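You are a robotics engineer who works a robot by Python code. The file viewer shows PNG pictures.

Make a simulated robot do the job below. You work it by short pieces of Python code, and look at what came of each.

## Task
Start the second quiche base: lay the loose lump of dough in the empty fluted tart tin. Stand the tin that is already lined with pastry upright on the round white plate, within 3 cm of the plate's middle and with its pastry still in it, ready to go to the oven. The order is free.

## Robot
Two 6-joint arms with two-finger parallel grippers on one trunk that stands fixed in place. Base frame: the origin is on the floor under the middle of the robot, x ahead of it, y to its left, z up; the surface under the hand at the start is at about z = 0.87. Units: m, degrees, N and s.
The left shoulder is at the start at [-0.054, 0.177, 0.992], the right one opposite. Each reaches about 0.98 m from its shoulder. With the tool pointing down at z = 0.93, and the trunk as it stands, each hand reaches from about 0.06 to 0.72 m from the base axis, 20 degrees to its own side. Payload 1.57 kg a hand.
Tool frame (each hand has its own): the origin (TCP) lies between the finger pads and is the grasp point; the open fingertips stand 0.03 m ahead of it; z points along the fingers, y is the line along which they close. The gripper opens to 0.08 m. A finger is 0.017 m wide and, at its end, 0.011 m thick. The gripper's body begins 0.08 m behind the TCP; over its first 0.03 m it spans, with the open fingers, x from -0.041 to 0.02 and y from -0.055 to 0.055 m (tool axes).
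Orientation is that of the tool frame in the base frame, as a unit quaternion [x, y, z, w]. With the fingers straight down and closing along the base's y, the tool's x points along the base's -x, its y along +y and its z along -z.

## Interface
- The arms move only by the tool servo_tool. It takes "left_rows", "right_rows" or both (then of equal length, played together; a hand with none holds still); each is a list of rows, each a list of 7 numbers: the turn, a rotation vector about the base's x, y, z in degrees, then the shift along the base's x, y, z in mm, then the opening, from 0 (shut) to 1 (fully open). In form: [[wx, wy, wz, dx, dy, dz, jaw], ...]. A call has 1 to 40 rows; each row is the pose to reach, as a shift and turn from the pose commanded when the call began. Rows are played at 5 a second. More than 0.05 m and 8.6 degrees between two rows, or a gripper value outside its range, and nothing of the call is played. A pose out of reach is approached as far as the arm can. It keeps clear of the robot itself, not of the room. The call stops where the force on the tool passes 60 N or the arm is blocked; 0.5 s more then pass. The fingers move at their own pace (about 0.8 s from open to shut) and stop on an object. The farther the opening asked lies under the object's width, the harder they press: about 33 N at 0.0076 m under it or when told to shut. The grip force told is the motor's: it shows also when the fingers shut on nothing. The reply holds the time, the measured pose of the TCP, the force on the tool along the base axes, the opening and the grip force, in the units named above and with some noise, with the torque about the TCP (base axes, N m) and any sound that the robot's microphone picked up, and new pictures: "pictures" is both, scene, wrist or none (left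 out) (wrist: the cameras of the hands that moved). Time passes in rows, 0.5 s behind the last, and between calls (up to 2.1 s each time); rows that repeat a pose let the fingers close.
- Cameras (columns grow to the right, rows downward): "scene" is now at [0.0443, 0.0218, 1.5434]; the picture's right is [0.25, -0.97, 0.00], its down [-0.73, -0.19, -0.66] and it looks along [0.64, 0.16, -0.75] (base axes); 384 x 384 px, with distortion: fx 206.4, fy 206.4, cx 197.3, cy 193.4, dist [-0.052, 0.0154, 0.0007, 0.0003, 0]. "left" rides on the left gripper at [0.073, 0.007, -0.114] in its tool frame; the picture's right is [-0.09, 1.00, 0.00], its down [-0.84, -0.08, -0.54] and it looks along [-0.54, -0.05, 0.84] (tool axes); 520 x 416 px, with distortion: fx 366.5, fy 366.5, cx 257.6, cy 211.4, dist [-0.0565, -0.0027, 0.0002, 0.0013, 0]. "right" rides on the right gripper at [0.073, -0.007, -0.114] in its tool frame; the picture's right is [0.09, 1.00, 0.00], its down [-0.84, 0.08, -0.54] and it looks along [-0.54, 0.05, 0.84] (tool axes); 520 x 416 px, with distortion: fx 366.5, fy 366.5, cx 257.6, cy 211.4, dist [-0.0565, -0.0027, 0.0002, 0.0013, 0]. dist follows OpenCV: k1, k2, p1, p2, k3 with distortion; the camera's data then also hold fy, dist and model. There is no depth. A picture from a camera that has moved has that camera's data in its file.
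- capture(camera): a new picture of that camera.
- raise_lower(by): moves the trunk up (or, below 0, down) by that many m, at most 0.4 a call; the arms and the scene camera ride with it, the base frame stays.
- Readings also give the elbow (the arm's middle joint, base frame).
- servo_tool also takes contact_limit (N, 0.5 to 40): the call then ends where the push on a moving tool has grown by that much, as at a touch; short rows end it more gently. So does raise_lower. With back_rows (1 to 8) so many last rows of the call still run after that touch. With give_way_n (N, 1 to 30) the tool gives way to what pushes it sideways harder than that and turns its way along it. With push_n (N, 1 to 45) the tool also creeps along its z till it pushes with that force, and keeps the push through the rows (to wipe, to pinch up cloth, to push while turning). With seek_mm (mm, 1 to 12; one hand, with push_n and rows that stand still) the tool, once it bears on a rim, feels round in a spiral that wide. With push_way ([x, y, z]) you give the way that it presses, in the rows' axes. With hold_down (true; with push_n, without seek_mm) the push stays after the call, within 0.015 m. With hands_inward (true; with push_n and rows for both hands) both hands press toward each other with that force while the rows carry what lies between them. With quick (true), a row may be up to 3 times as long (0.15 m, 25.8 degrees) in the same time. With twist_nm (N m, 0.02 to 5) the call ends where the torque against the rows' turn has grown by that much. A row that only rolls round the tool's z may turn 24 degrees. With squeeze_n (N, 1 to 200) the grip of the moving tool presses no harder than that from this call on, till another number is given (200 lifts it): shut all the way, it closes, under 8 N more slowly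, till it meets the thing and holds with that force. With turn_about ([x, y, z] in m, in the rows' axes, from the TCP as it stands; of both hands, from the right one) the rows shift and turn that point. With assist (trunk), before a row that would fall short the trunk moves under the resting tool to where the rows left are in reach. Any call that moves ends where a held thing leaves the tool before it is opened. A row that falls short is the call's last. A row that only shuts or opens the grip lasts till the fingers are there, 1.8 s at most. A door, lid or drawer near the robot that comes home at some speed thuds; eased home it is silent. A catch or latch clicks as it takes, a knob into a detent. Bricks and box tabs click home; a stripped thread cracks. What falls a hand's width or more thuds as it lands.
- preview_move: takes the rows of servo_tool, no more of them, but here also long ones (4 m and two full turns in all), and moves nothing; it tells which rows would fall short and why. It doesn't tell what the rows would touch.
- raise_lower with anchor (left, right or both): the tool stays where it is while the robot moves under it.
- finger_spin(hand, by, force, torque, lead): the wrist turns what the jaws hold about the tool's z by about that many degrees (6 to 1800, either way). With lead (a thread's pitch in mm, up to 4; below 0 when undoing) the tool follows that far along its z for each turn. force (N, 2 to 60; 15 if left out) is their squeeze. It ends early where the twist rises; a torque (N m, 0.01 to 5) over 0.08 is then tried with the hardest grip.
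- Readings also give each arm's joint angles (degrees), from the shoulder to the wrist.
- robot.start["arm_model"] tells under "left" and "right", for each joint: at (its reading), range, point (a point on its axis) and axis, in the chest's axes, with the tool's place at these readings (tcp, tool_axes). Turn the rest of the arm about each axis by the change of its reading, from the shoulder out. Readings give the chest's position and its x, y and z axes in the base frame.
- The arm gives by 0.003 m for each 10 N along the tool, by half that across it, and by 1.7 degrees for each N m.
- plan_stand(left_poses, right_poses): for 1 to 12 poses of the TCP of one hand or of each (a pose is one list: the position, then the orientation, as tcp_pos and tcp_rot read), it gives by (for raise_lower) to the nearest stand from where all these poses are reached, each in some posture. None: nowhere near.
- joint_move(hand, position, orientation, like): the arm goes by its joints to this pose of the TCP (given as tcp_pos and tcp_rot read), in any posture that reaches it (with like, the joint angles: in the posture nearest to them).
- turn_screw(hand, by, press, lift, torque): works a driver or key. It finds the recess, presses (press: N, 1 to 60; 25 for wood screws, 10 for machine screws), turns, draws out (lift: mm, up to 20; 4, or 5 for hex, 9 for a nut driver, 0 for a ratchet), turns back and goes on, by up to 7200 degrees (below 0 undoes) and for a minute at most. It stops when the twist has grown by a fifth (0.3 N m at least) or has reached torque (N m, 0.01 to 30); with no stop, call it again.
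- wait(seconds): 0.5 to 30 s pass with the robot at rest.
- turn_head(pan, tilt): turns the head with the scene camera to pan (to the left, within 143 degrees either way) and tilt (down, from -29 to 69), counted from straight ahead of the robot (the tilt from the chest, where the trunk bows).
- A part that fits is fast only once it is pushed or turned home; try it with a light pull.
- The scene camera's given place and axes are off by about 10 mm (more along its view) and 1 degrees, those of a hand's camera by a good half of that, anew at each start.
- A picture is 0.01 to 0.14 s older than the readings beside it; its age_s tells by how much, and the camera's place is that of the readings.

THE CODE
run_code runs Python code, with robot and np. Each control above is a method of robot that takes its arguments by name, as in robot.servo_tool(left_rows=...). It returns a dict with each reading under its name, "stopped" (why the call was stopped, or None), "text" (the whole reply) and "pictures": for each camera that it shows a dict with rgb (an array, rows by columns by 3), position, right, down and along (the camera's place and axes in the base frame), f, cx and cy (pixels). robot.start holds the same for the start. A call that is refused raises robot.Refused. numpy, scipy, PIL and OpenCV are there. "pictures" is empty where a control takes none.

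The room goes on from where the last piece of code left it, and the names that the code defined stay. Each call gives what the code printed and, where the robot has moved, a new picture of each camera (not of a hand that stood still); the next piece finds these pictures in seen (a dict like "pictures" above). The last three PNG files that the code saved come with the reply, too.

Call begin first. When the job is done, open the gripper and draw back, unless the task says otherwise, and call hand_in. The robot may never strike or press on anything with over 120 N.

Request:
begin()

```text
The code runs in /workdir/runs/start0.
clock: 0.0
left_tcp_pos: [0.447, 0.386, 1.1452]
left_tcp_rot: [0.001, 1.0, 0.0, 0.0]
left_contact_force: [0.1, -0.5, 0.7]
left_wrist_torque: [-0.01, 0.01, 0.05]
left_grip_width: 0.0796
left_grasp_force: 0.0
left_joint angles: [25.3, 15.9, 0.0, 69.7, 3.5, 82.6, -25.5]
left_elbow: [0.0775, 0.216, 1.307]
right_tcp_pos: [0.5131, -0.0904, 1.1425]
right_tcp_rot: [0.0, 1.0, 0.0, 0.001]
right_contact_force: [-0.8, 0.6, -0.7]
right_wrist_torque: [-0.01, -0.01, -0.02]
right_grip_width: 0.08
right_grasp_force: 0.0
right_joint angles: [-9.7, 21.4, 0.0, 66.4, -1.4, 81.9, 9.7]
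right_elbow: [0.1129, -0.1555, 1.2914]
trunk travel left (down, up): [-0.275, 0.053]
chest position: [-0.0828, -0.0005, 0.9967]
chest axes: [[0.9899, 0.0004, -0.1418], [-0.0004, 1.0, 0.0], [0.1418, 0.0001, 0.9899]]
head pan, tilt: [14.3, 48.7]
at 0 s; pictures: scene, right, left
```

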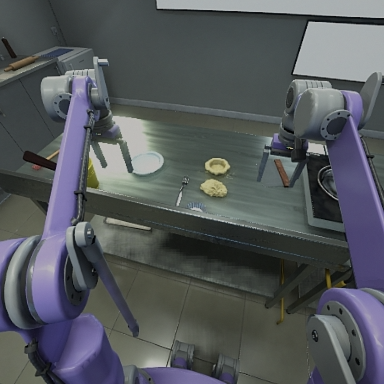

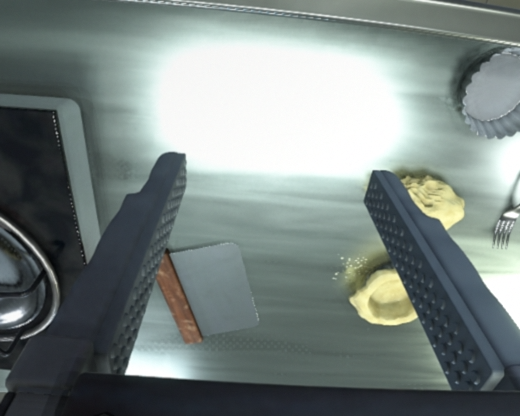

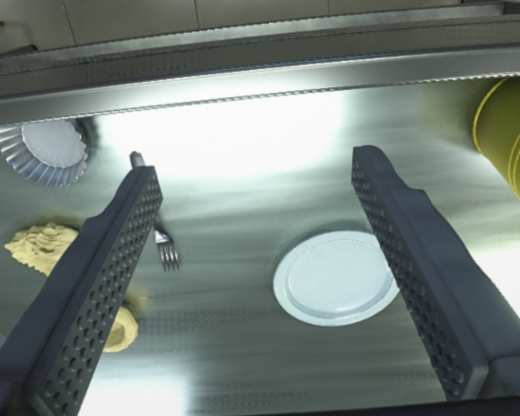

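```python
import cv2, os
from PIL import Image
from scipy.spatial.transform import Rotation as R
st=robot.start
print(st.keys())
for k,p in st['pictures'].items():
    print(k,{a:b for a,b in p.items() if a!='rgb'})
def save(p,name,crop=None,s=2):
    im=Image.fromarray(np.asarray(p['rgb']).astype(np.uint8))
    if crop: im=im.crop(crop)
    im=im.resize((int(im.width*s),int(im.height*s)),Image.BICUBIC)
    im.save(name)
save(st['pictures']['scene'],'s.png',(100,110,320,250),5)
save(st['pictures']['right'],'r.png',None,2)
save(st['pictures']['left'],'l.png',None,2)
print(st['arm_model'])
```

```text
dict_keys(['stopped', 'text', 'clock', 'left_tcp_pos', 'left_tcp_rot', 'left_contact_force', 'left_wrist_torque', 'left_grip_width', 'left_grasp_force', 'left_joint angles', 'left_elbow', 'right_tcp_pos', 'right_tcp_rot', 'right_contact_force', 'right_wrist_torque', 'right_grip_width', 'right_grasp_force', 'right_joint angles', 'right_elbow', 'trunk travel left (down, up)', 'chest position', 'chest axes', 'head pan, tilt', 'pictures', 'arm_model'])
scene {'position': array([0.0443, 0.0218, 1.5434]), 'right': array([ 0.2474, -0.9689,  0.    ]), 'down': array([-0.7279, -0.1858, -0.6601]), 'along': array([ 0.6396,  0.1633, -0.7512]), 'f': 206.4, 'cx': 197.3, 'cy': 193.4, 'fy': 206.4, 'dist': array([-0.052 ,  0.0154,  0.0007,  0.0003,  0.    ]), 'model': 'radial', 'age_s': 0.049}
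right {'position': array([ 0.4395, -0.0964,  1.2578]), 'right': array([-9.410e-02,  9.956e-01,  4.000e-04]), 'down': array([0.8366, 0.0789, 0.542 ]), 'along': array([ 0.5396,  0.0513, -0.8404]), 'f': 366.5, 'cx': 257.6, 'cy': 211.4, 'fy': 366.5, 'dist': array([-0.0565, -0.0027,  0.0002,  0.0013,  0.    ]), 'model': 'radial', 'age_s': 0.037}
left {'position': array([0.3751, 0.3944, 1.2603]), 'right': array([ 0.0917,  0.9958, -0.001 ]), 'down': array([ 0.8361, -0.0764,  0.5431]), 'along': array([ 0.5407, -0.0507, -0.8397]), 'f': 366.5, 'cx': 257.6, 'cy': 211.4, 'fy': 366.5, 'dist': array([-0.0565, -0.0027,  0.0002,  0.0013,  0.    ]), 'model': 'radial', 'age_s': 0.022}
{'left': {'at': [25.27, 15.87, 0.0, 69.72, 3.5, 82.63, -25.47], 'range': [[-129.0, 129.0], [-52.0, 84.0], [0.0, 0.0], [28.0, 167.0], [-164.0, 164.0], [-115.0, 115.0], [-172.0, 172.0]], 'point': [[0.03, 0.1766, -0.1619], [0.03, 0.1766, 0.0], [0.0555, 0.1886, 0.099], [0.1148, 0.2166, 0.3301], [0.3836, 0.3435, 0.4399], [0.474, 0.3861, 0.4399], [0.4832, 0.3861, 0.3756]], 'axis': [[0.0, 0.0, 1.0], [0.0, 0.0, 0.0], [0.0, 0.0, 0.0], [0.0, 0.0, 0.0], [-0.9043, -0.4269, 0.0], [-0.4261, 0.9026, -0.061], [-0.1419, -0.0001, 0.9899]], 'slides': [False, False, False, False, False, False, False], 'tcp': [0.5052, 0.3862, 0.2222], 'tool_axes': [[-0.9899, -0.0004, -0.1419], [-0.0004, 1.0, 0.0], [0.1419, 0.0001, -0.9899]]}, 'right': {'at': [-9.67, 21.38, 0.0, 66.36, -1.38, 81.94, 9.75], 'range': [[-129.0, 129.0], [-52.0, 84.0], [0.0, 0.0], [28.0, 167.0], [-164.0, 164.0], [-115.0, 115.0], [-172.0, 172.0]], 'point': [[0.03, -0.1766, -0.1619], [0.03, -0.1766, 0.0], [0.067, -0.1703, 0.0959], [0.1533, -0.1555, 0.3196], [0.4394, -0.1068, 0.4466], [0.538, -0.09, 0.4466], [0.5473, -0.09, 0.3823]], 'axis': [[0.0, 0.0, -1.0], [0.0, 0.0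, 0.0], [0.0, 0.0, 0.0], [0.0, 0.0, 0.0], [0.9858, 0.168, 0.0], [-0.168, 0.9855, -0.0241], [0.1422, 0.0, -0.9898]], 'slides': [False, False, False, False, False, False, False], 'tcp': [0.5693, -0.09, 0.2288], 'tool_axes': [[-0.9898, -0.0004, -0.1422], [-0.0004, 1.0, 0.0], [0.1422, 0.0, -0.9898]]}}
at 0 s; pictures: s.png, r.png, l.png
```

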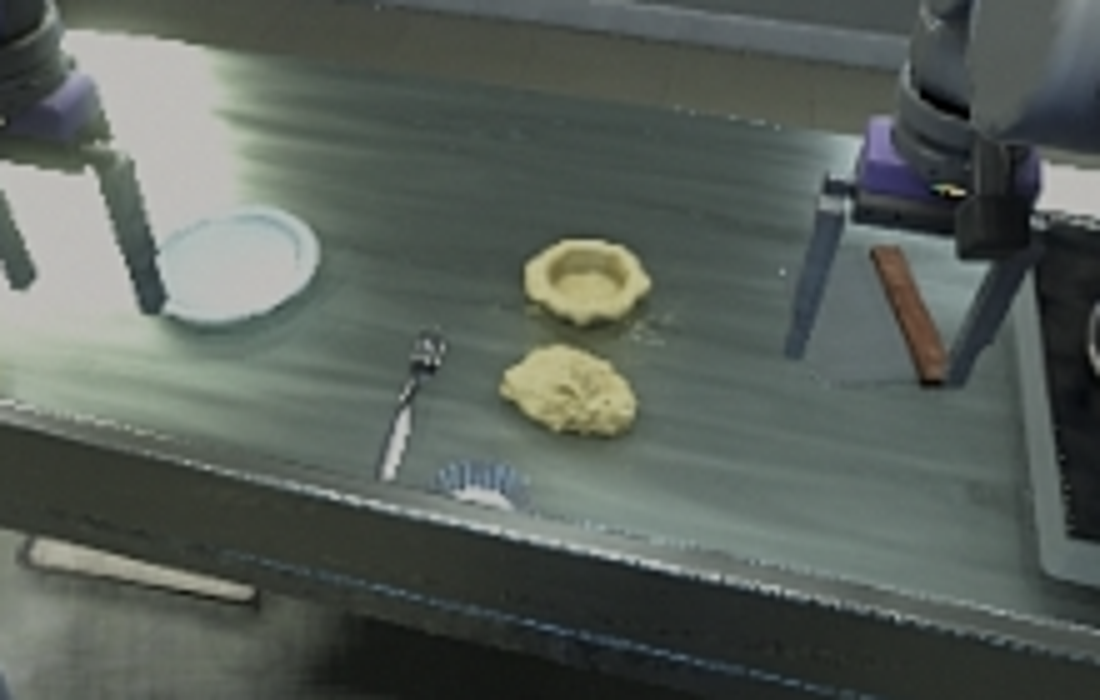

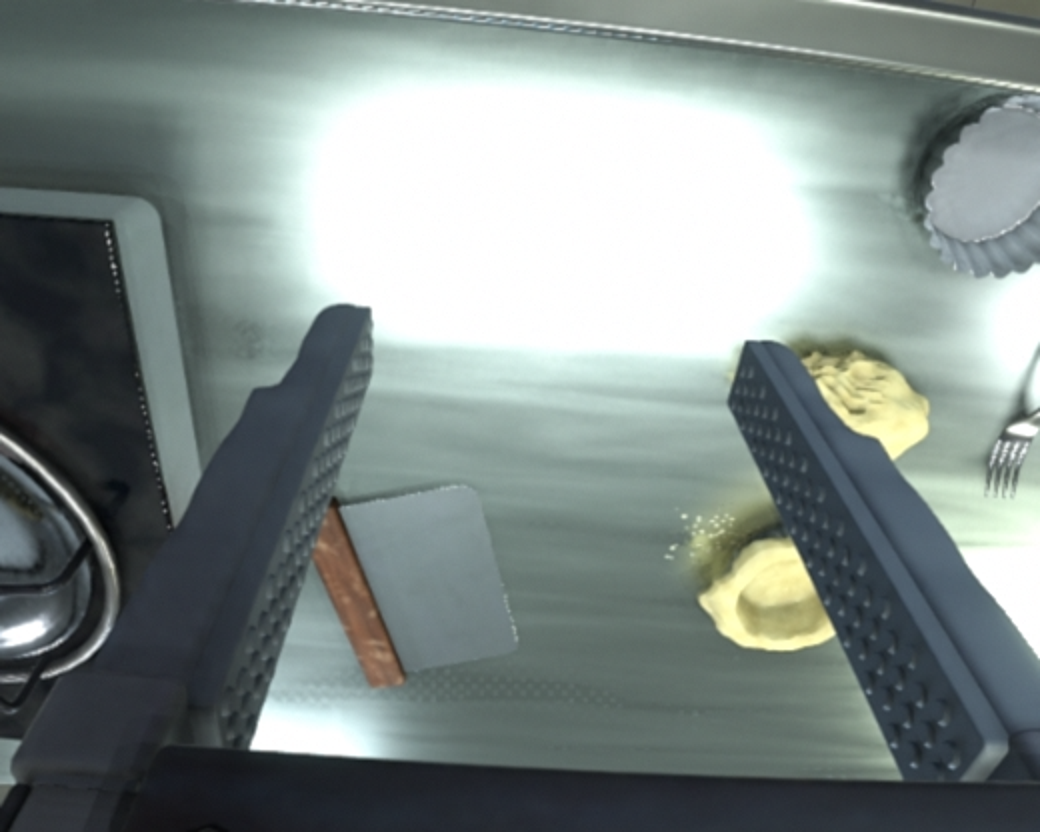

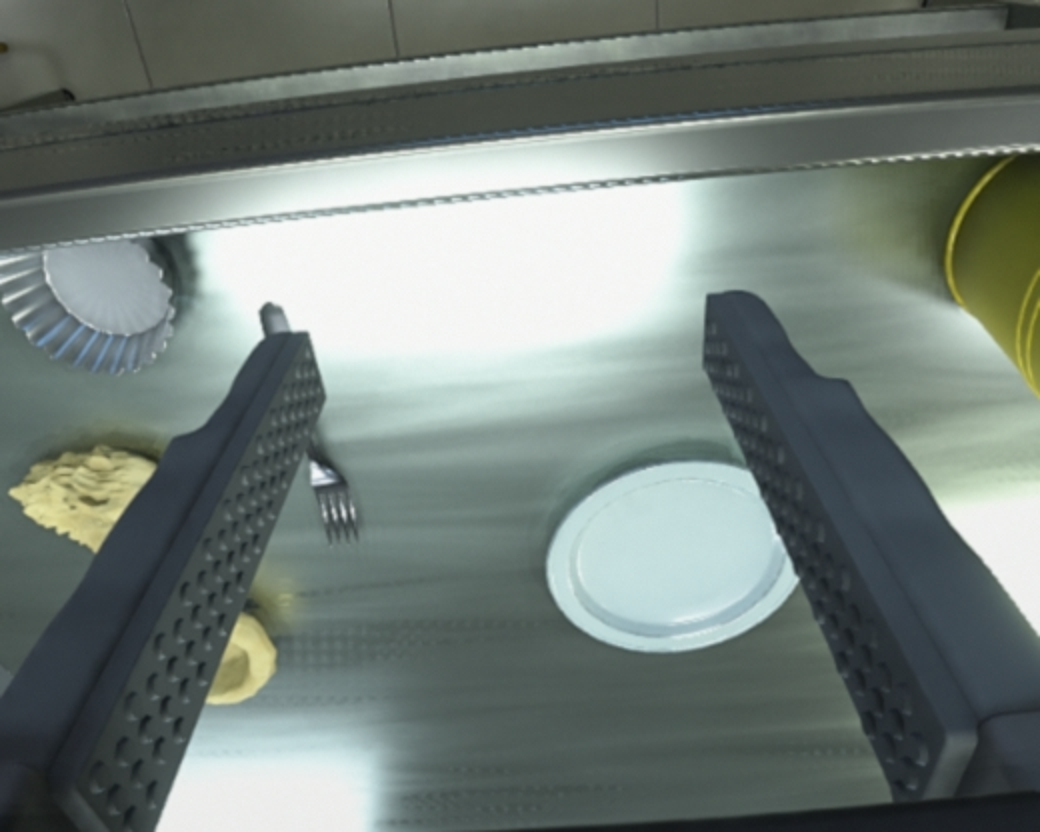

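```python
def ray(p,u,v):
    K=np.array([[p['f'],0,p['cx']],[0,p.get('fy',p['f']),p['cy']],[0,0,1]])
    n=cv2.undistortPoints(np.array([[[u,v]]],float),K,np.array(p['dist'],float))[0,0]
    d=n[0]*np.array(p['right'])+n[1]*np.array(p['down'])+np.array(p['along'])
    return np.array(p['position']),d/np.linalg.norm(d)
def onz(p,u,v,z):
    o,d=ray(p,u,v); return o+d*(z-o[2])/d[2]
def proj(p,X):
    X=np.atleast_2d(np.array(X,float))-p['position']
    c=np.stack([X@p['right'],X@p['down'],X@p['along']],1)
    K=np.array([[p['f'],0,p['cx']],[0,p.get('fy',p['f']),p['cy']],[0,0,1]])
    return cv2.projectPoints(c,np.zeros(3),np.zeros(3),K,np.array(p['dist'],float))[0][:,0]
def tri(obs):
    A=np.zeros((3,3));b=np.zeros(3);rs=[]
    for p,u,v in obs:
        o,d=ray(p,u,v);M=np.eye(3)-np.outer(d,d);A+=M;b+=M@o;rs.append((o,M))
    X=np.linalg.solve(A,b)
    return X,[round(float(np.linalg.norm(M@(X-o))),4) for o,M in rs]
np.set_printoptions(precision=4,suppress=True)
S0,R0,L0=[st['pictures'][k] for k in('scene','right','left')]
def sc(u,v): return (S0,100+u/5,110+v/5)
print('fork tip',tri([sc(435,330),(R0,500,248),(L0,171,271)]))
print('lump',tri([sc(570,388),(R0,430,200),(L0,45,248)]))
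print('plate',tri([sc(232,265),(L0,338,278)]))
print('lined',tri([sc(587,275),(R0,389,295),(L0,105,327)]))
print('scraper handle', tri([sc(935,380),(R0,163,252)]),tri([sc(885,248),(R0,193,342)]))
for z in (0.87,0.88):
    print(z,'tin floor L',onz(L0,54,141,z),'R',onz(R0,497,85,z),'plate',onz(L0,338,278,z),onz(*sc(232,265),z))
    print('lump',onz(*sc(570,388),z+.02),'lined',onz(*sc(587,275),z+.02))
for z in (0.87,0.9,0.93,0.96,1.0):
    print(z,onz(L0,100,115,z),onz(L0,400,84,z),onz(R0,300,18,z),onz(*sc(500,515),z),onz(*sc(100,420),z))
```

```text
fork tip (array([0.7003, 0.2432, 0.8872]), [0.0072, 0.0056, 0.0023])
lump (array([0.6259, 0.1058, 0.9169]), [0.0069, 0.0049, 0.0031])
plate (array([0.7741, 0.4806, 0.8472]), [0.0008, 0.0008])
lined (array([0.7964, 0.1193, 0.8941]), [0.0046, 0.0033, 0.0027])
scraper handle (array([ 0.743, -0.198,  0.892]), [0.0097, 0.0097]) (array([ 0.784 , -0.136 ,  0.9936]), [0.0039, 0.0039])
0.87 tin floor L [0.5089 0.146  0.87  ] R [0.5063 0.1642 0.87  ] plate [0.751  0.4758 0.87  ] [0.7513 0.4658 0.87  ]
lump [0.6508 0.1022 0.89  ] lined [0.8005 0.1152 0.89  ]
0.88 tin floor L [0.5055 0.1524 0.88  ] R [0.5046 0.1575 0.88  ] plate [0.7413 0.4738 0.88  ] [0.7408 0.4592 0.88  ]
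lump [0.6416 0.1009 0.9   ] lined [0.7889 0.1138 0.9   ]
0.87 [0.4849 0.2097 0.87  ] [0.4817 0.5339 0.87  ] [ 0.4667 -0.0533  0.87  ] [0.519  0.1318 0.87  ] [0.5309 0.4943 0.87  ]
0.9 [0.4765 0.2239 0.9   ] [0.4735 0.5232 0.9   ] [ 0.4646 -0.0566  0.9   ] [0.4978 0.1269 0.9   ] [0.5092 0.4732 0.9   ]
0.93 [0.468  0.2381 0.93  ] [0.4653 0.5124 0.93  ] [ 0.4625 -0.06    0.93  ] [0.4767 0.122  0.93  ] [0.4876 0.4522 0.93  ]
0.96 [0.4596 0.2523 0.96  ] [0.4571 0.5017 0.96  ] [ 0.4604 -0.0633  0.96  ] [0.4555 0.1171 0.96  ] [0.4659 0.4311 0.96  ]
1.0 [0.4483 0.2712 1.    ] [0.4462 0.4874 1.    ] [ 0.4576 -0.0678  1.    ] [0.4273 0.1106 1.    ] [0.437  0.4031 1.    ]
at 0 s; pictures: none, as the robot has not moved
```

```python
DOWN=R.from_quat([0,1,0,0])
last=dict(st)
def pose(h): return np.array(last[h+'_tcp_pos']),R.from_quat(last[h+'_tcp_rot'])
cmd={h:pose(h) for h in('left','right')}
jaw={'left':1.0,'right':1.0}
def rows_to(h,pos=None,rot=None,j=None,step=0.03,astep=6,n=None,hold=0):
    p0,r0=cmd[h]
    pos=p0 if pos is None else np.array(pos,float); rot=r0 if rot is None else rot
    j1=jaw[h] if j is None else j
    d=pos-p0; w=(rot*r0.inv()).as_rotvec(degrees=True)
    if n is None: n=int(max(1,np.ceil(np.linalg.norm(d)/step),np.ceil(np.linalg.norm(w)/astep)))
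    rows=[[*map(float,w*(i/n)),*map(float,d*1000*(i/n)),float(j1)] for i in range(1,n+1)]
    rows+= [rows[-1]]*hold
    return rows,pos,rot,j1
def rep(r,h):
    print(h,'t',r['clock'],'stop',r['stopped'],'pos',r[h+'_tcp_pos'],'rot',r[h+'_tcp_rot'],'F',r[h+'_contact_force'],'T',r[h+'_wrist_torque'],'w',r[h+'_grip_width'],'g',r[h+'_grasp_force'])
def move(h,pos=None,rot=None,j=None,step=0.03,astep=6,n=None,hold=0,verbose=False,**kw):
    global last
    rows,pos,rot,j1=rows_to(h,pos,rot,j,step,astep,n,hold)
    r=robot.servo_tool(**{h+'_rows':rows},**kw)
    last.update(r); jaw[h]=j1
    pm,rm=pose(h)
    if r['stopped'] or np.linalg.norm(pm-pos)>0.008: 
        cmd[h]=(pm,rm); print('!! deviates',pm-pos); verbose=True
    else: cmd[h]=(pos,rot)
    rep(r,h)
    if verbose: print(r['text'])
    return r
def cap(c):
    r=robot.capture(camera=c); return r['pictures'][c]
def q(r): return [float(x) for x in r.as_quat()]
for h in('left','right'):
    ps=[[0.80,0.115,0.91]+q(DOWN),[0.75,0.47,0.91]+q(DOWN)]
    print(h,robot.plan_stand(**{h+'_poses':ps})['text'])
    ps=[[0.65,0.10,0.90]+q(DOWN),[0.51,0.155,0.91]+q(DOWN)]
    print(h,robot.plan_stand(**{h+'_poses':ps})['text'])
r=move('right',[0.56,0.11,1.12],DOWN,pictures='wrist',verbose=True)
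R1=r['pictures']['right']
save(R1,'r.png')
```

```text
left by: None
left by: 0.0
right by: None
right by: None
!! deviates [-0.013  -0.0437  0.0034]
right t 1.9 stop None pos [0.547, 0.0663, 1.1234] rot [-0.001, 1.0, 0.0, 0.001] F [-0.9, 0.7, 0.2] T [0.02, 0.0, 0.03] w 0.08 g 0.2
clock: 1.9
left_tcp_pos: [0.447, 0.386, 1.1452]
left_tcp_rot: [0.001, 1.0, 0.0, 0.0]
left_contact_force: [0.3, 0.3, 0.9]
left_wrist_torque: [0.03, -0.01, 0.05]
left_grip_width: 0.0796
left_grasp_force: 0.0
left_joint angles: [25.3, 15.8, 0.0, 69.7, 3.5, 82.6, -25.5]
left_elbow: [0.0775, 0.216, 1.307]
right_tcp_pos: [0.547, 0.0663, 1.1234]
right_tcp_rot: [-0.001, 1.0, 0.0, 0.001]
right_contact_force: [-0.9, 0.7, 0.2]
right_wrist_torque: [0.02, 0.0, 0.03]
right_grip_width: 0.08
right_grasp_force: 0.2
right_joint angles: [-24.1, 46.4, 0.0, 51.9, -3.4, 82.6, 24.3]
right_elbow: [0.2019, -0.0769, 1.1958]
right hand out of reach, approached as far as the arm can: row 6 (row 6: the arm is stretched; short by 0.016 m and 0.0 degrees)
right joints allow a turn about the tool's z of: [140.0, -190.0]
trunk travel left (down, up): [-0.275, 0.053]
chest position: [-0.0827, -0.0005, 0.9967]
chest axes: [[0.9899, 0.0, -0.1419], [-0.0001, 1.0, 0.0], [0.1419, 0.0, 0.9899]]
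head pan, tilt: [14.3, 48.7]
at 2 s; pictures: scene, right, r.png
```

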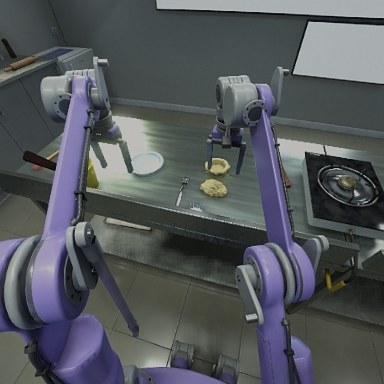

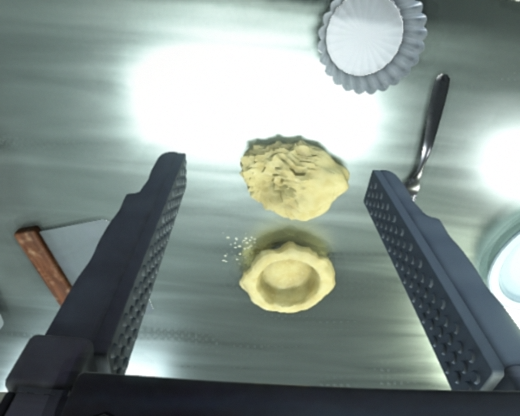

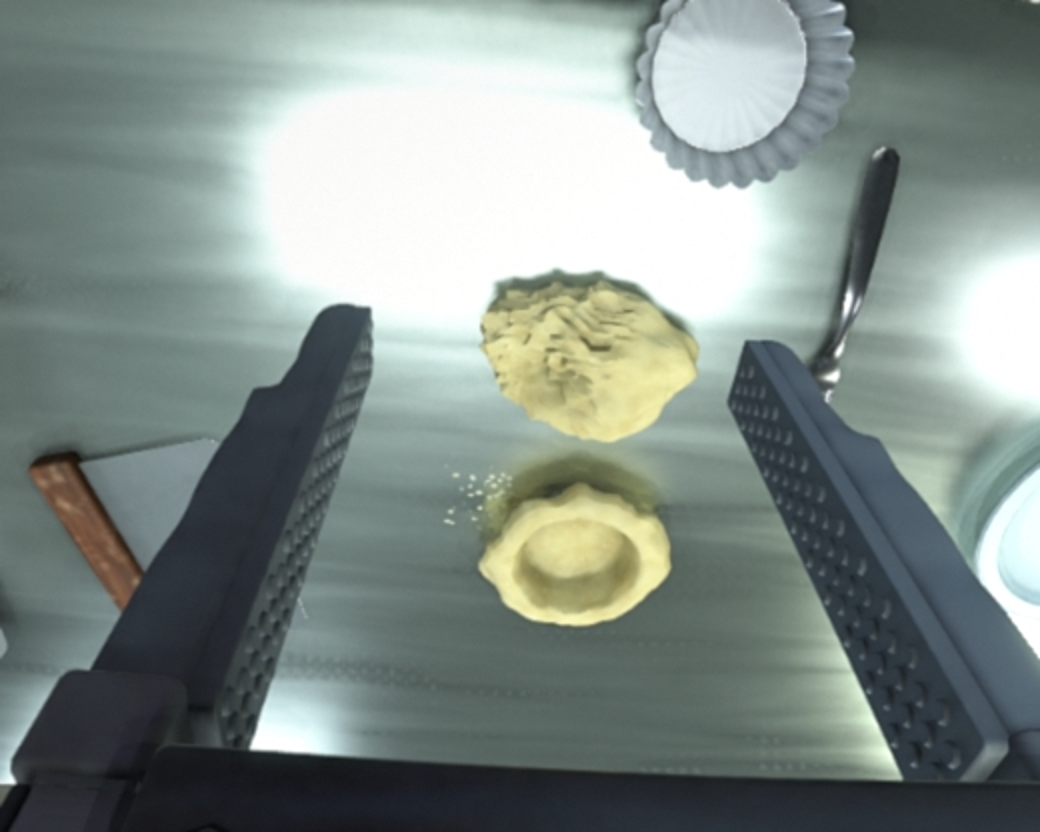

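```python
save(R1,'r.png',(200,100,400,330),5)
def r1(u,v): return (R1,u/2,v/2)
for z in (0.88,0.89,0.90):
    print(z,'lump',[onz(*r1(*a),z)[:2] for a in [(481,335),(699,355),(585,280),(605,441),(500,290),(520,405)]])
    print(z,'lined',[onz(*r1(*a),z)[:2] for a in [(479,567),(671,565),(580,484),(575,626)]])
    print(z,'empty',[onz(*r1(*a),z)[:2] for a in [(637,85),(854,50),(735,187)]])
print('floor',[onz(*r1(*a),.872)[:2] for a in [(652,75),(807,60),(725,152)]])
print(tri([r1(699,355),(R0,465,206)]),tri([r1(479,567),(R0,349,300)]),tri([r1(481,335),(L0,5,246)]))
print('fork end',tri([r1(886,149),(L0,135,152)]))
print('scraper',tri([r1(80,461),(R0,169,252)]))
move('right',[0.45,-0.15,1.14],DOWN)
```

```text
0.88 lump [array([0.6499, 0.0572]), array([0.6508, 0.1774]), array([0.6135, 0.1086]), array([0.7122, 0.1348]), array([0.6231, 0.0653]), array([0.6921, 0.0824])]
0.88 lined [array([0.8207, 0.0674]), array([0.8071, 0.1948]), array([0.7453, 0.1246]), array([0.8717, 0.1391])]
0.88 empty [array([0.518 , 0.1188]), array([0.4929, 0.213 ]), array([0.5588, 0.1744])]
0.89 lump [array([0.645 , 0.0573]), array([0.6459, 0.1741]), array([0.6096, 0.1073]), array([0.7056, 0.1328]), array([0.619 , 0.0651]), array([0.686 , 0.0818])]
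0.89 lined [array([0.811 , 0.0672]), array([0.7978, 0.191 ]), array([0.7377, 0.1228]), array([0.8606, 0.1369])]
0.89 empty [array([0.5168, 0.1171]), array([0.4924, 0.2087]), array([0.5564, 0.1712])]
0.9 lump [array([0.6401, 0.0573]), array([0.6409, 0.1708]), array([0.6057, 0.1059]), array([0.6989, 0.1307]), array([0.6148, 0.065 ]), array([0.6799, 0.0812])]
0.9 lined [array([0.8014, 0.0669]), array([0.7885, 0.1872]), array([0.7301, 0.121 ]), array([0.8495, 0.1347])]
0.9 empty [array([0.5156, 0.1155]), array([0.4918, 0.2044]), array([0.5541, 0.168 ])]
floor [array([0.514 , 0.1262]), array([0.5  , 0.196]), array([0.5446, 0.1679])]
(array([0.6455, 0.1743, 0.8894]), [0.0006, 0.0006]) (array([0.8061, 0.067 , 0.8959]), [0.0006, 0.0006]) (array([0.6263, 0.0563, 0.9154]), [0.0058, 0.0058])
fork end (array([0.5306, 0.2413, 0.88  ]), [0.0026, 0.0026])
scraper (array([ 0.7582, -0.1848,  0.8786]), [0.0001, 0.0001])
right t 4.0 stop None pos [0.4505, -0.1496, 1.1387] rot [-0.001, 1.0, 0.001, 0.001] F [0.1, 0.2, 0.3] T [-0.03, -0.02, -0.06] w 0.08 g 0.0
at 4 s; pictures: scene, right, r.png
```

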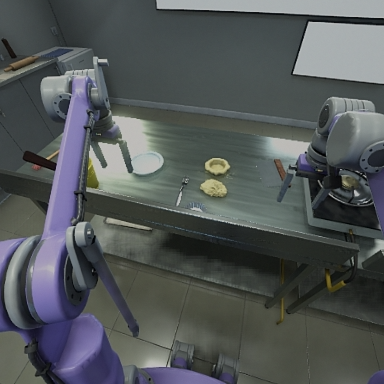

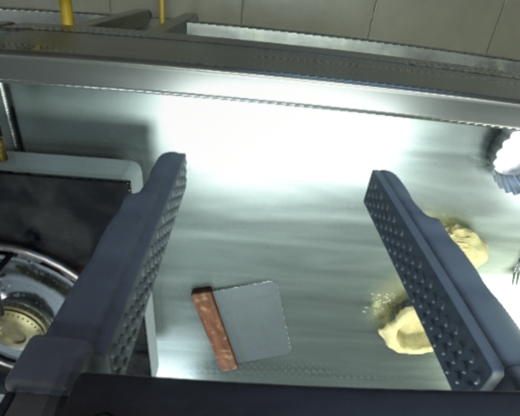

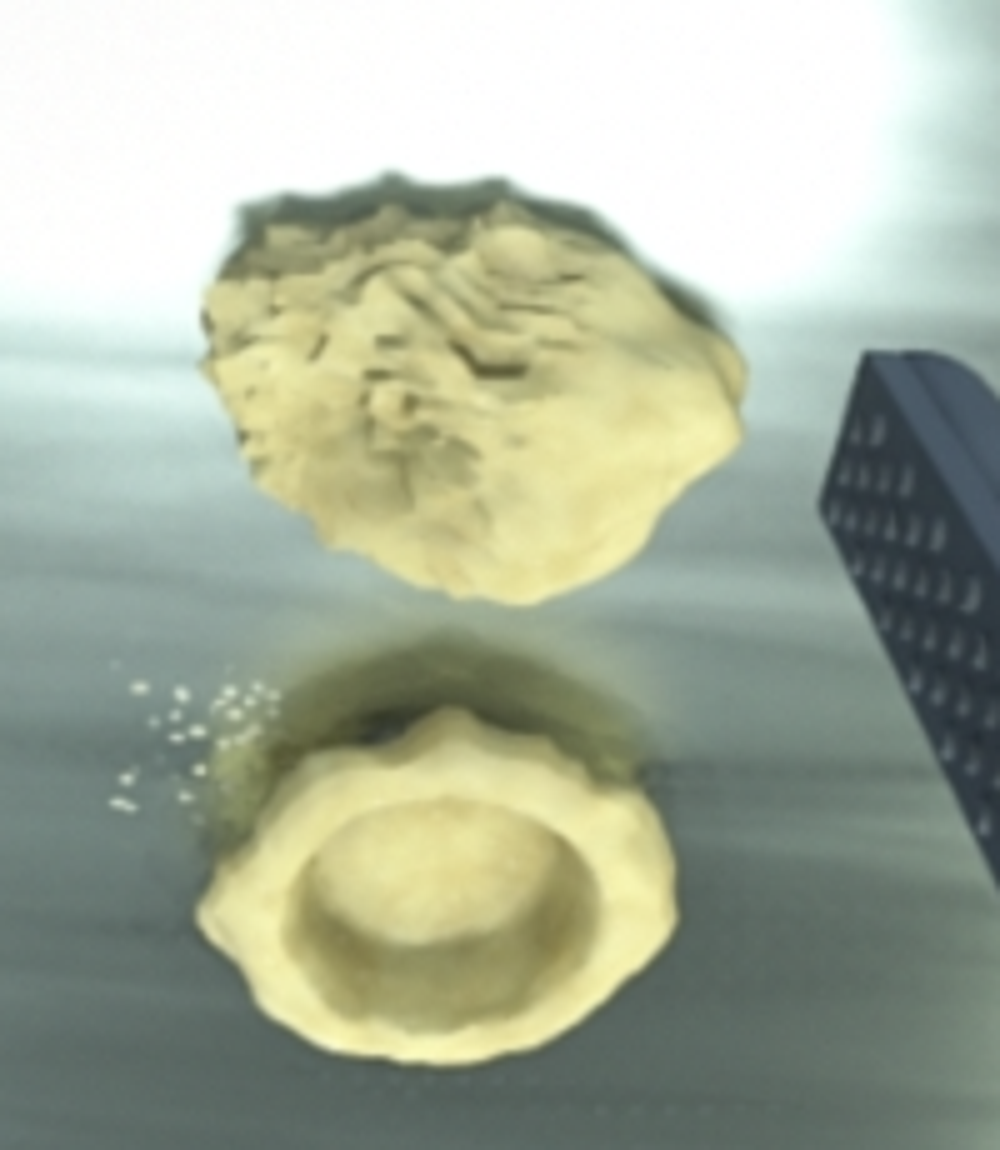

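```python
V={}
r=move('left',[0.50,0.14,1.06],DOWN,pictures='wrist',hold=1)
V['a']=r['pictures']['left']; save(V['a'],'a.png')
r=move('left',[0.58,0.115,1.01],DOWN,pictures='wrist',hold=1)
V['b']=r['pictures']['left']; save(V['b'],'b.png')
print(r['text'])
```

```text
left t 6.4 stop None pos [0.5017, 0.1397, 1.0595] rot [0.0, 1.0, 0.0, 0.0] F [-1.2, 0.7, -0.1] T [-0.03, -0.01, 0.01] w 0.0796 g 0.1
left t 7.8 stop None pos [0.5805, 0.1144, 1.0092] rot [0.001, 1.0, 0.0, 0.0] F [-0.4, -0.1, -0.4] T [-0.01, -0.01, 0.03] w 0.0796 g 0.0
clock: 7.8
left_tcp_pos: [0.5805, 0.1144, 1.0092]
left_tcp_rot: [0.001, 1.0, 0.0, 0.0]
left_contact_force: [-0.4, -0.1, -0.4]
left_wrist_torque: [-0.01, -0.01, 0.03]
left_grip_width: 0.0796
left_grasp_force: 0.0
left_joint angles: [-5.9, 32.3, 0.0, 83.7, -0.9, 81.9, 6.0]
left_elbow: [0.1693, 0.1572, 1.254]
right_tcp_pos: [0.4495, -0.149, 1.14]
right_tcp_rot: [0.0, 1.0, 0.0, 0.001]
right_contact_force: [0.3, 0.4, 0.4]
right_wrist_torque: [-0.01, 0.02, 0.01]
right_grip_width: 0.08
right_grasp_force: 0.1
right_joint angles: [-3.5, 7.6, 0.0, 72.5, -0.5, 81.8, 3.5]
right_elbow: [0.0382, -0.1754, 1.3227]
left joints allow a turn about the tool's z of: [170.0, -160.0]
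trunk travel left (down, up): [-0.275, 0.053]
chest position: [-0.0832, -0.0004, 0.9966]
chest axes: [[0.9899, 0.0, -0.1414], [0.0, 1.0, -0.0001], [0.1414, 0.0001, 0.9899]]
head pan, tilt: [14.3, 48.7]
at 8 s; pictures: scene, left, a.png, b.png
```

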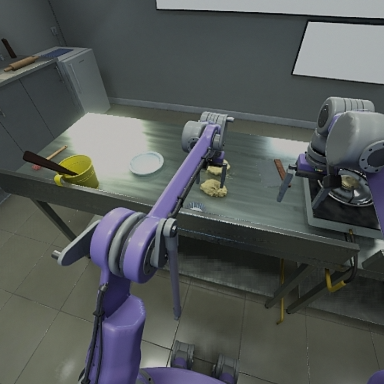

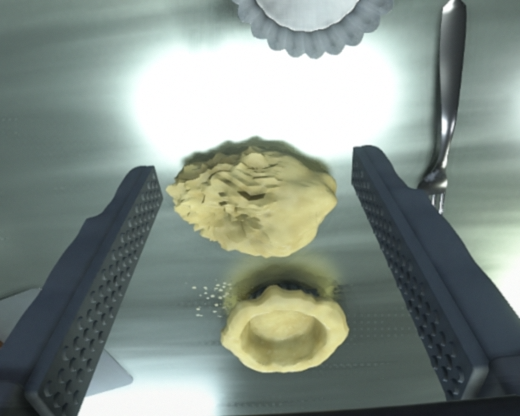

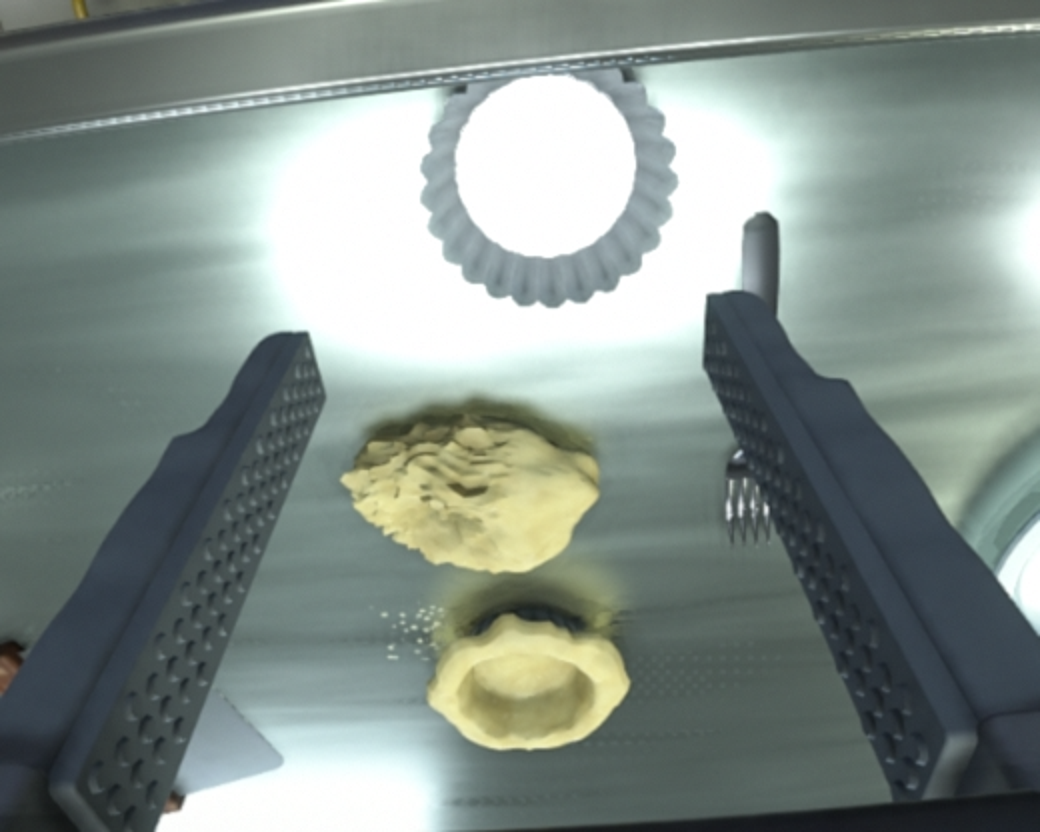

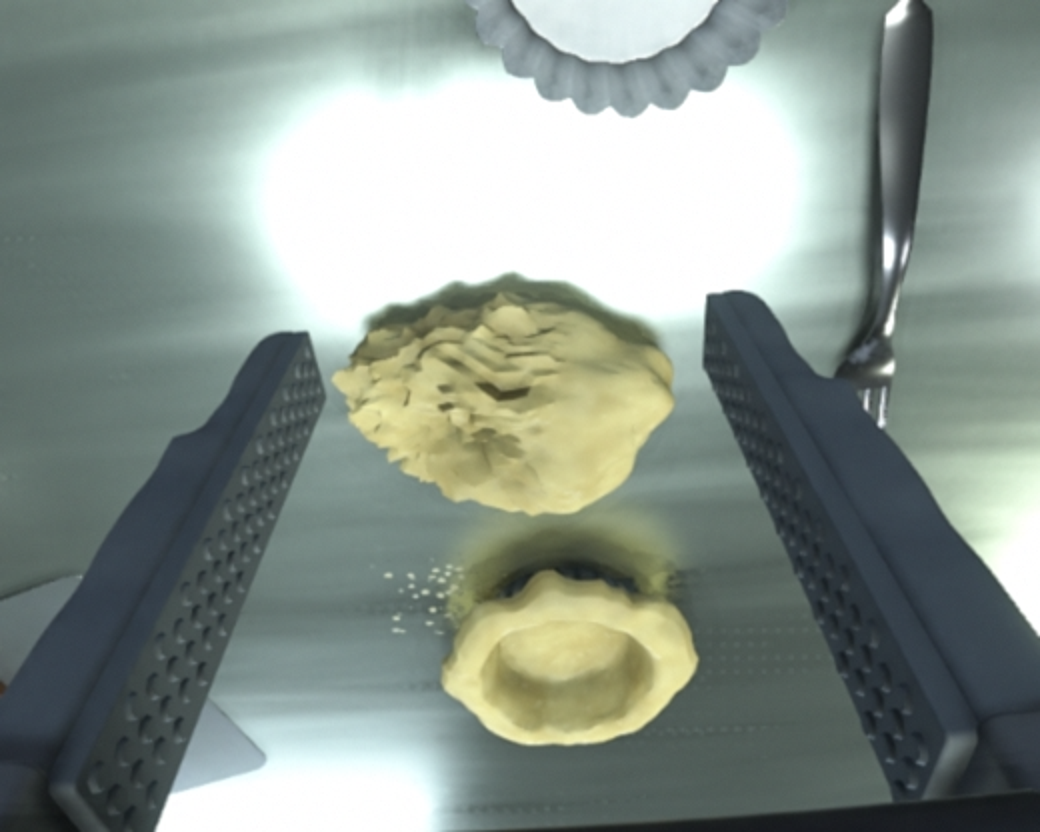

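```python
def ori(yaw=0,pitch=0,roll=0):
    # pitch: fingers lean forward (away from the camera side for roll 0); yaw about base z; roll about tool z
    return R.from_euler('z',yaw,degrees=True)*R.from_euler('y',-pitch,degrees=True)*DOWN*R.from_euler('z',roll,degrees=True)
def prev(h,pos,rot,**kw):
    rows,*_=rows_to(h,pos,rot,**kw)
    r=robot.preview_move(**{h+'_rows':rows}); print(r['text']); return r
print(ori(0,30).apply([0,0,1]))
r=move('left',[0.62,0.115,0.985],ori(0,30),pictures='wrist',hold=1)
V['c']=r['pictures']['left']; save(V['c'],'a.png')
r=move('left',[0.56,0.115,1.03],ori(0,-15),pictures='wrist',hold=1)
V['d']=r['pictures']['left']; save(V['d'],'b.png')
prev('right',[0.62,-0.04,0.94],ori(70,35))
```

```text
[ 0.5    0.    -0.866]
left t 9.1 stop None pos [0.6202, 0.1141, 0.9849] rot [0.0, 0.966, 0.0, 0.26] F [-0.4, -0.1, -0.3] T [0.0, 0.0, 0.04] w 0.0796 g 0.0
left t 11.1 stop None pos [0.5611, 0.116, 1.0293] rot [0.0, 0.991, -0.003, -0.131] F [-0.3, 0.6, -0.2] T [0.0, 0.02, -0.04] w 0.0796 g 0.1
every row is in reach
at 11 s; pictures: scene, left, a.png, b.png
```

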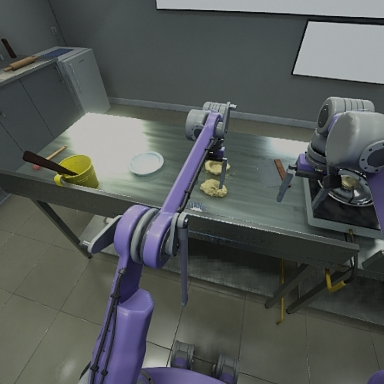

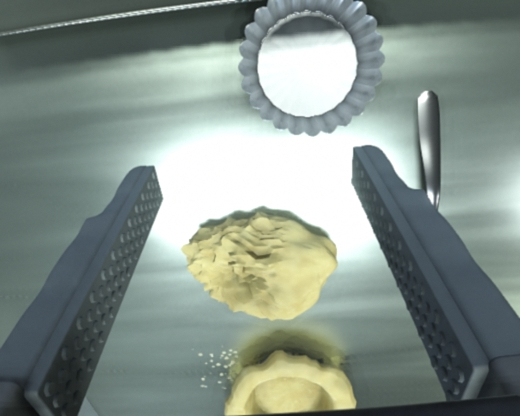

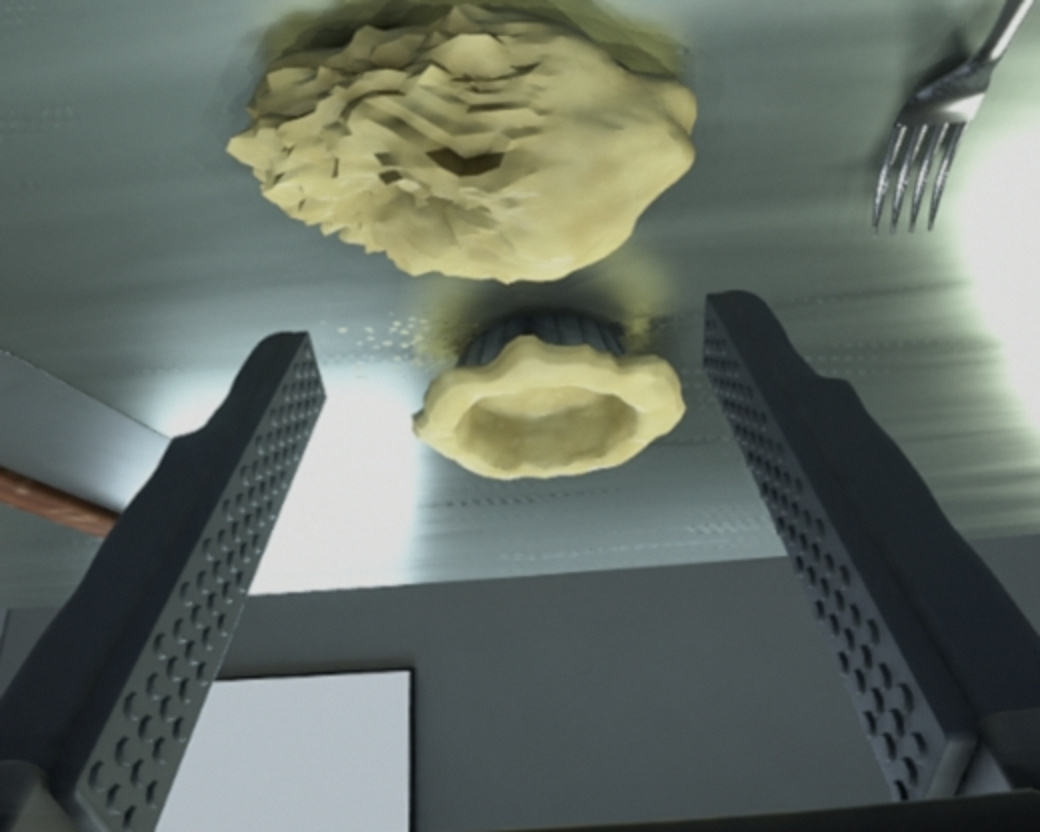

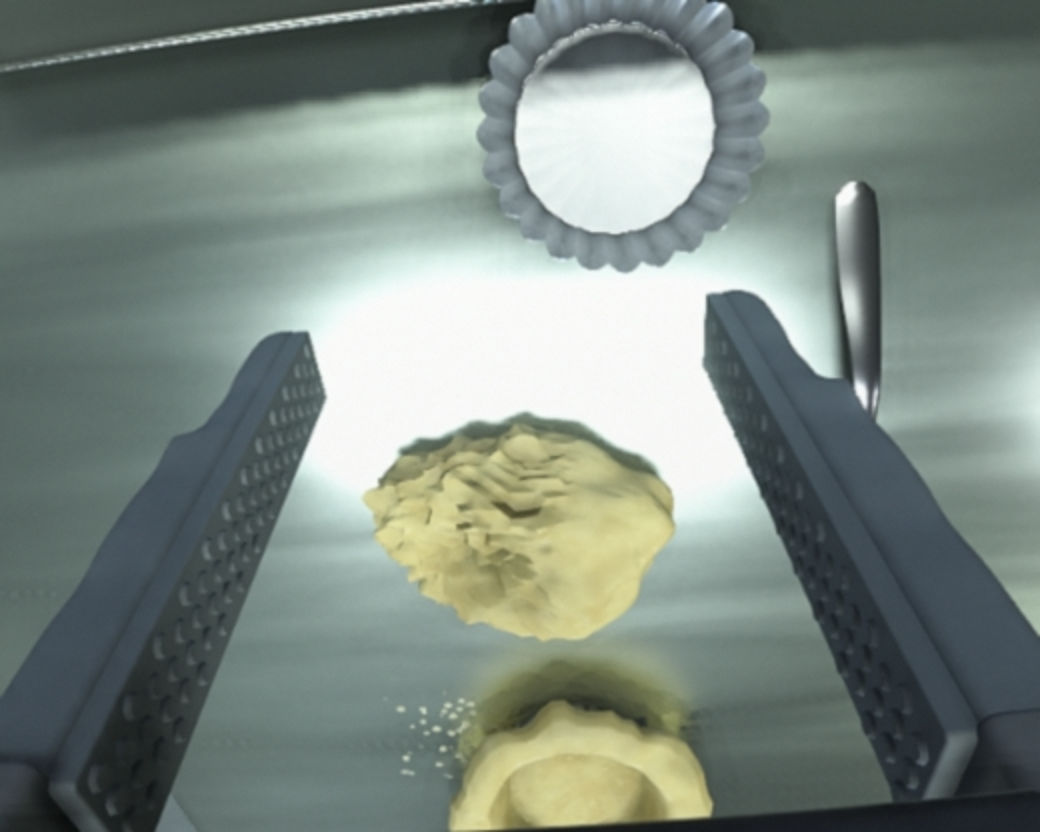

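```python
r=move('left',[0.62,0.40,1.02],ori(20,10),pictures='wrist',hold=1)
V['p1']=r['pictures']['left']; save(V['p1'],'a.png')
move('right',[0.60,-0.04,1.05],ori(70,30))
r=move('right',[0.62,-0.02,0.94],ori(65,35),pictures='wrist',hold=1)
V['e']=r['pictures']['right']; save(V['e'],'b.png')
print(r['text'])
```

```text
left t 13.7 stop None pos [0.6207, 0.4001, 1.0222] rot [-0.174, 0.981, 0.016, 0.085] F [0.5, 0.7, -0.2] T [0.01, 0.05, -0.01] w 0.0796 g 0.1
right t 16.7 stop None pos [0.6, -0.0388, 1.0507] rot [-0.555, 0.792, 0.147, 0.209] F [0.8, -0.3, 0.9] T [0.0, 0.05, 0.02] w 0.08 g 0.1
right t 17.8 stop None pos [0.6216, -0.0188, 0.9411] rot [-0.512, 0.805, 0.16, 0.253] F [0.5, 0.0, 0.6] T [0.0, 0.0, -0.01] w 0.08 g 0.1
clock: 17.8
left_tcp_pos: [0.6207, 0.3999, 1.0221]
left_tcp_rot: [-0.172, 0.981, 0.016, 0.086]
left_contact_force: [0.0, 0.3, 0.5]
left_wrist_torque: [-0.01, 0.02, 0.0]
left_grip_width: 0.0796
left_grasp_force: 0.0
left_joint angles: [19.4, 41.1, 0.0, 76.4, 2.6, 72.4, 0.4]
left_elbow: [0.1939, 0.2512, 1.2155]
right_tcp_pos: [0.6216, -0.0188, 0.9411]
right_tcp_rot: [-0.512, 0.805, 0.16, 0.253]
right_contact_force: [0.5, 0.0, 0.6]
right_wrist_torque: [0.0, 0.0, -0.01]
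right_grip_width: 0.08
right_grasp_force: 0.1
right_joint angles: [-4.3, 33.6, 0.0, 102.8, 32.1, 66.8, -69.7]
right_elbow: [0.1743, -0.1601, 1.2476]
right joints allow a turn about the tool's z of: [240.0, -100.0]
trunk travel left (down, up): [-0.275, 0.053]
chest position: [-0.0826, -0.0005, 0.9967]
chest axes: [[0.9899, 0.0, -0.142], [0.0, 1.0, 0.0], [0.142, 0.0, 0.9899]]
head pan, tilt: [14.3, 48.7]
at 18 s; pictures: scene, right, left, a.png, b.png
```

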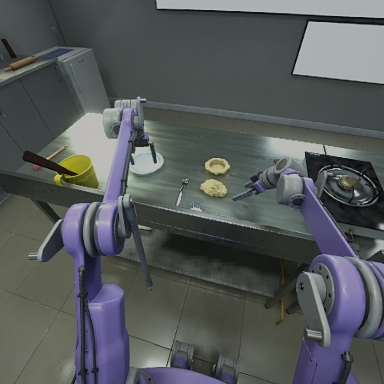

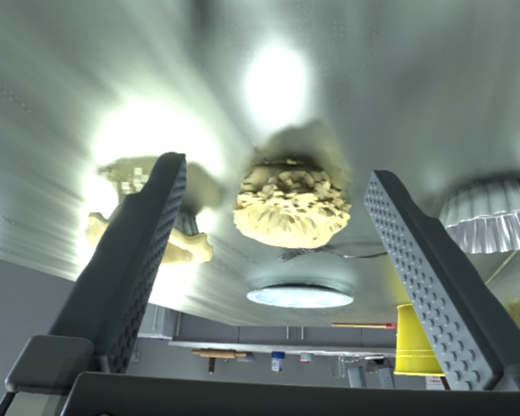

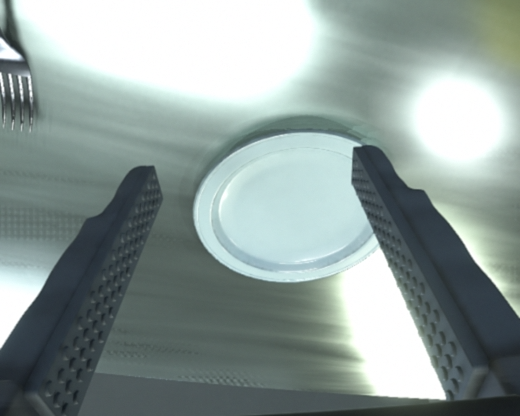

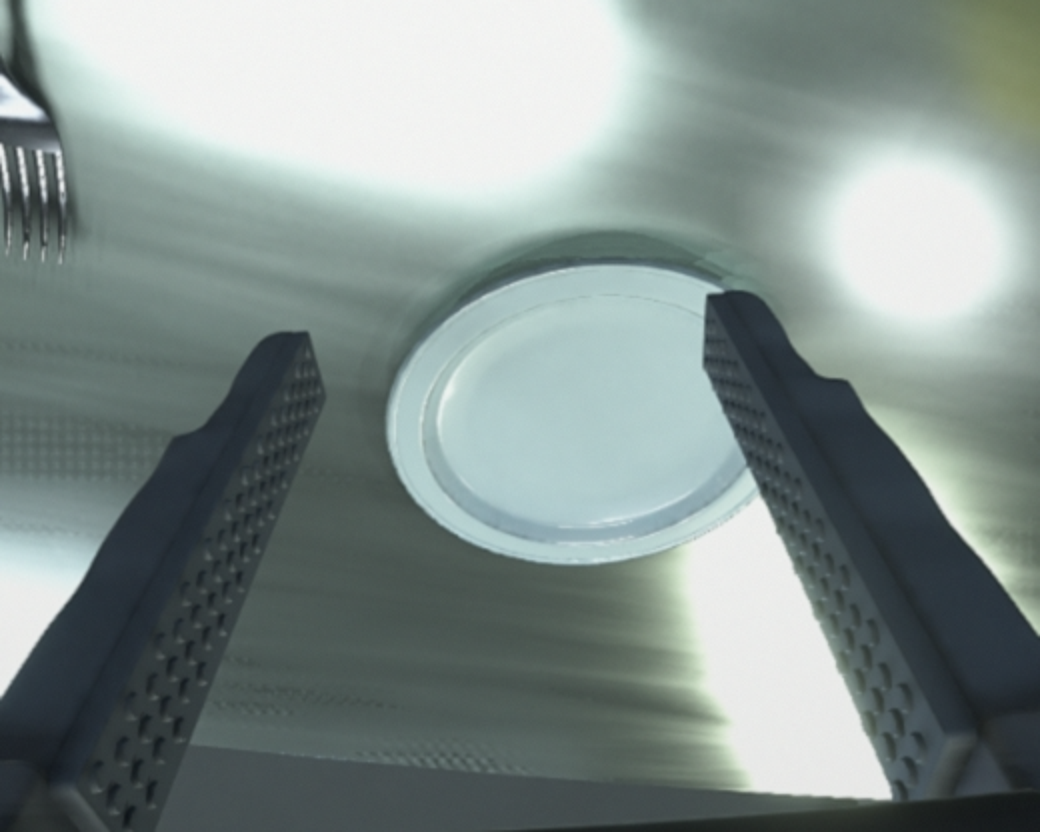

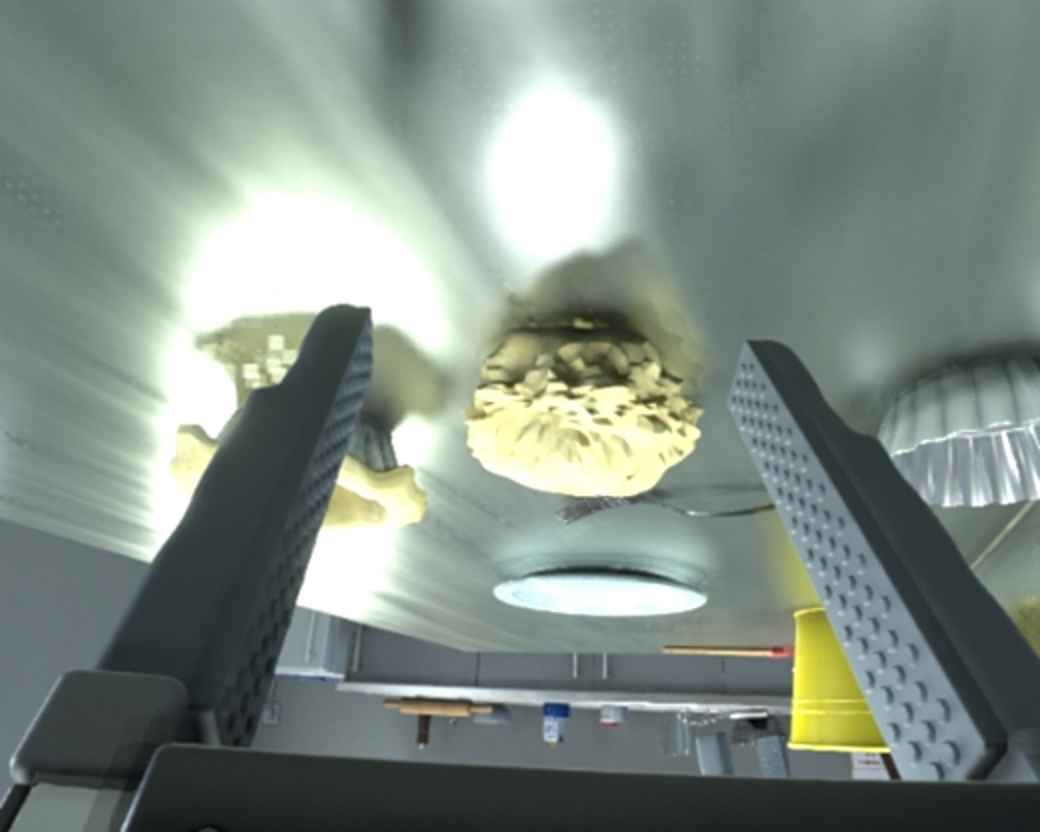

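```python
r=move('right',[0.69,-0.035,0.93],ori(55,45),pictures='wrist',hold=1)
V['f']=r['pictures']['right']; save(V['f'],'b.png')
def saver(p,name,crop,s):
    im=Image.fromarray(np.asarray(p['rgb']).astype(np.uint8)).crop(crop)
    im=im.resize((int(im.width*s),int(im.height*s)),Image.BICUBIC).rotate(180); im.save(name)
saver(V['f'],'a.png',(170,90,400,260),4.5)
```

```text
right t 19.0 stop None pos [0.6901, -0.0346, 0.9309] rot [-0.425, 0.821, 0.174, 0.339] F [-0.2, -0.5, 0.2] T [0.0, 0.01, -0.05] w 0.08 g 0.2
at 19 s; pictures: scene, right, b.png, a.png
```

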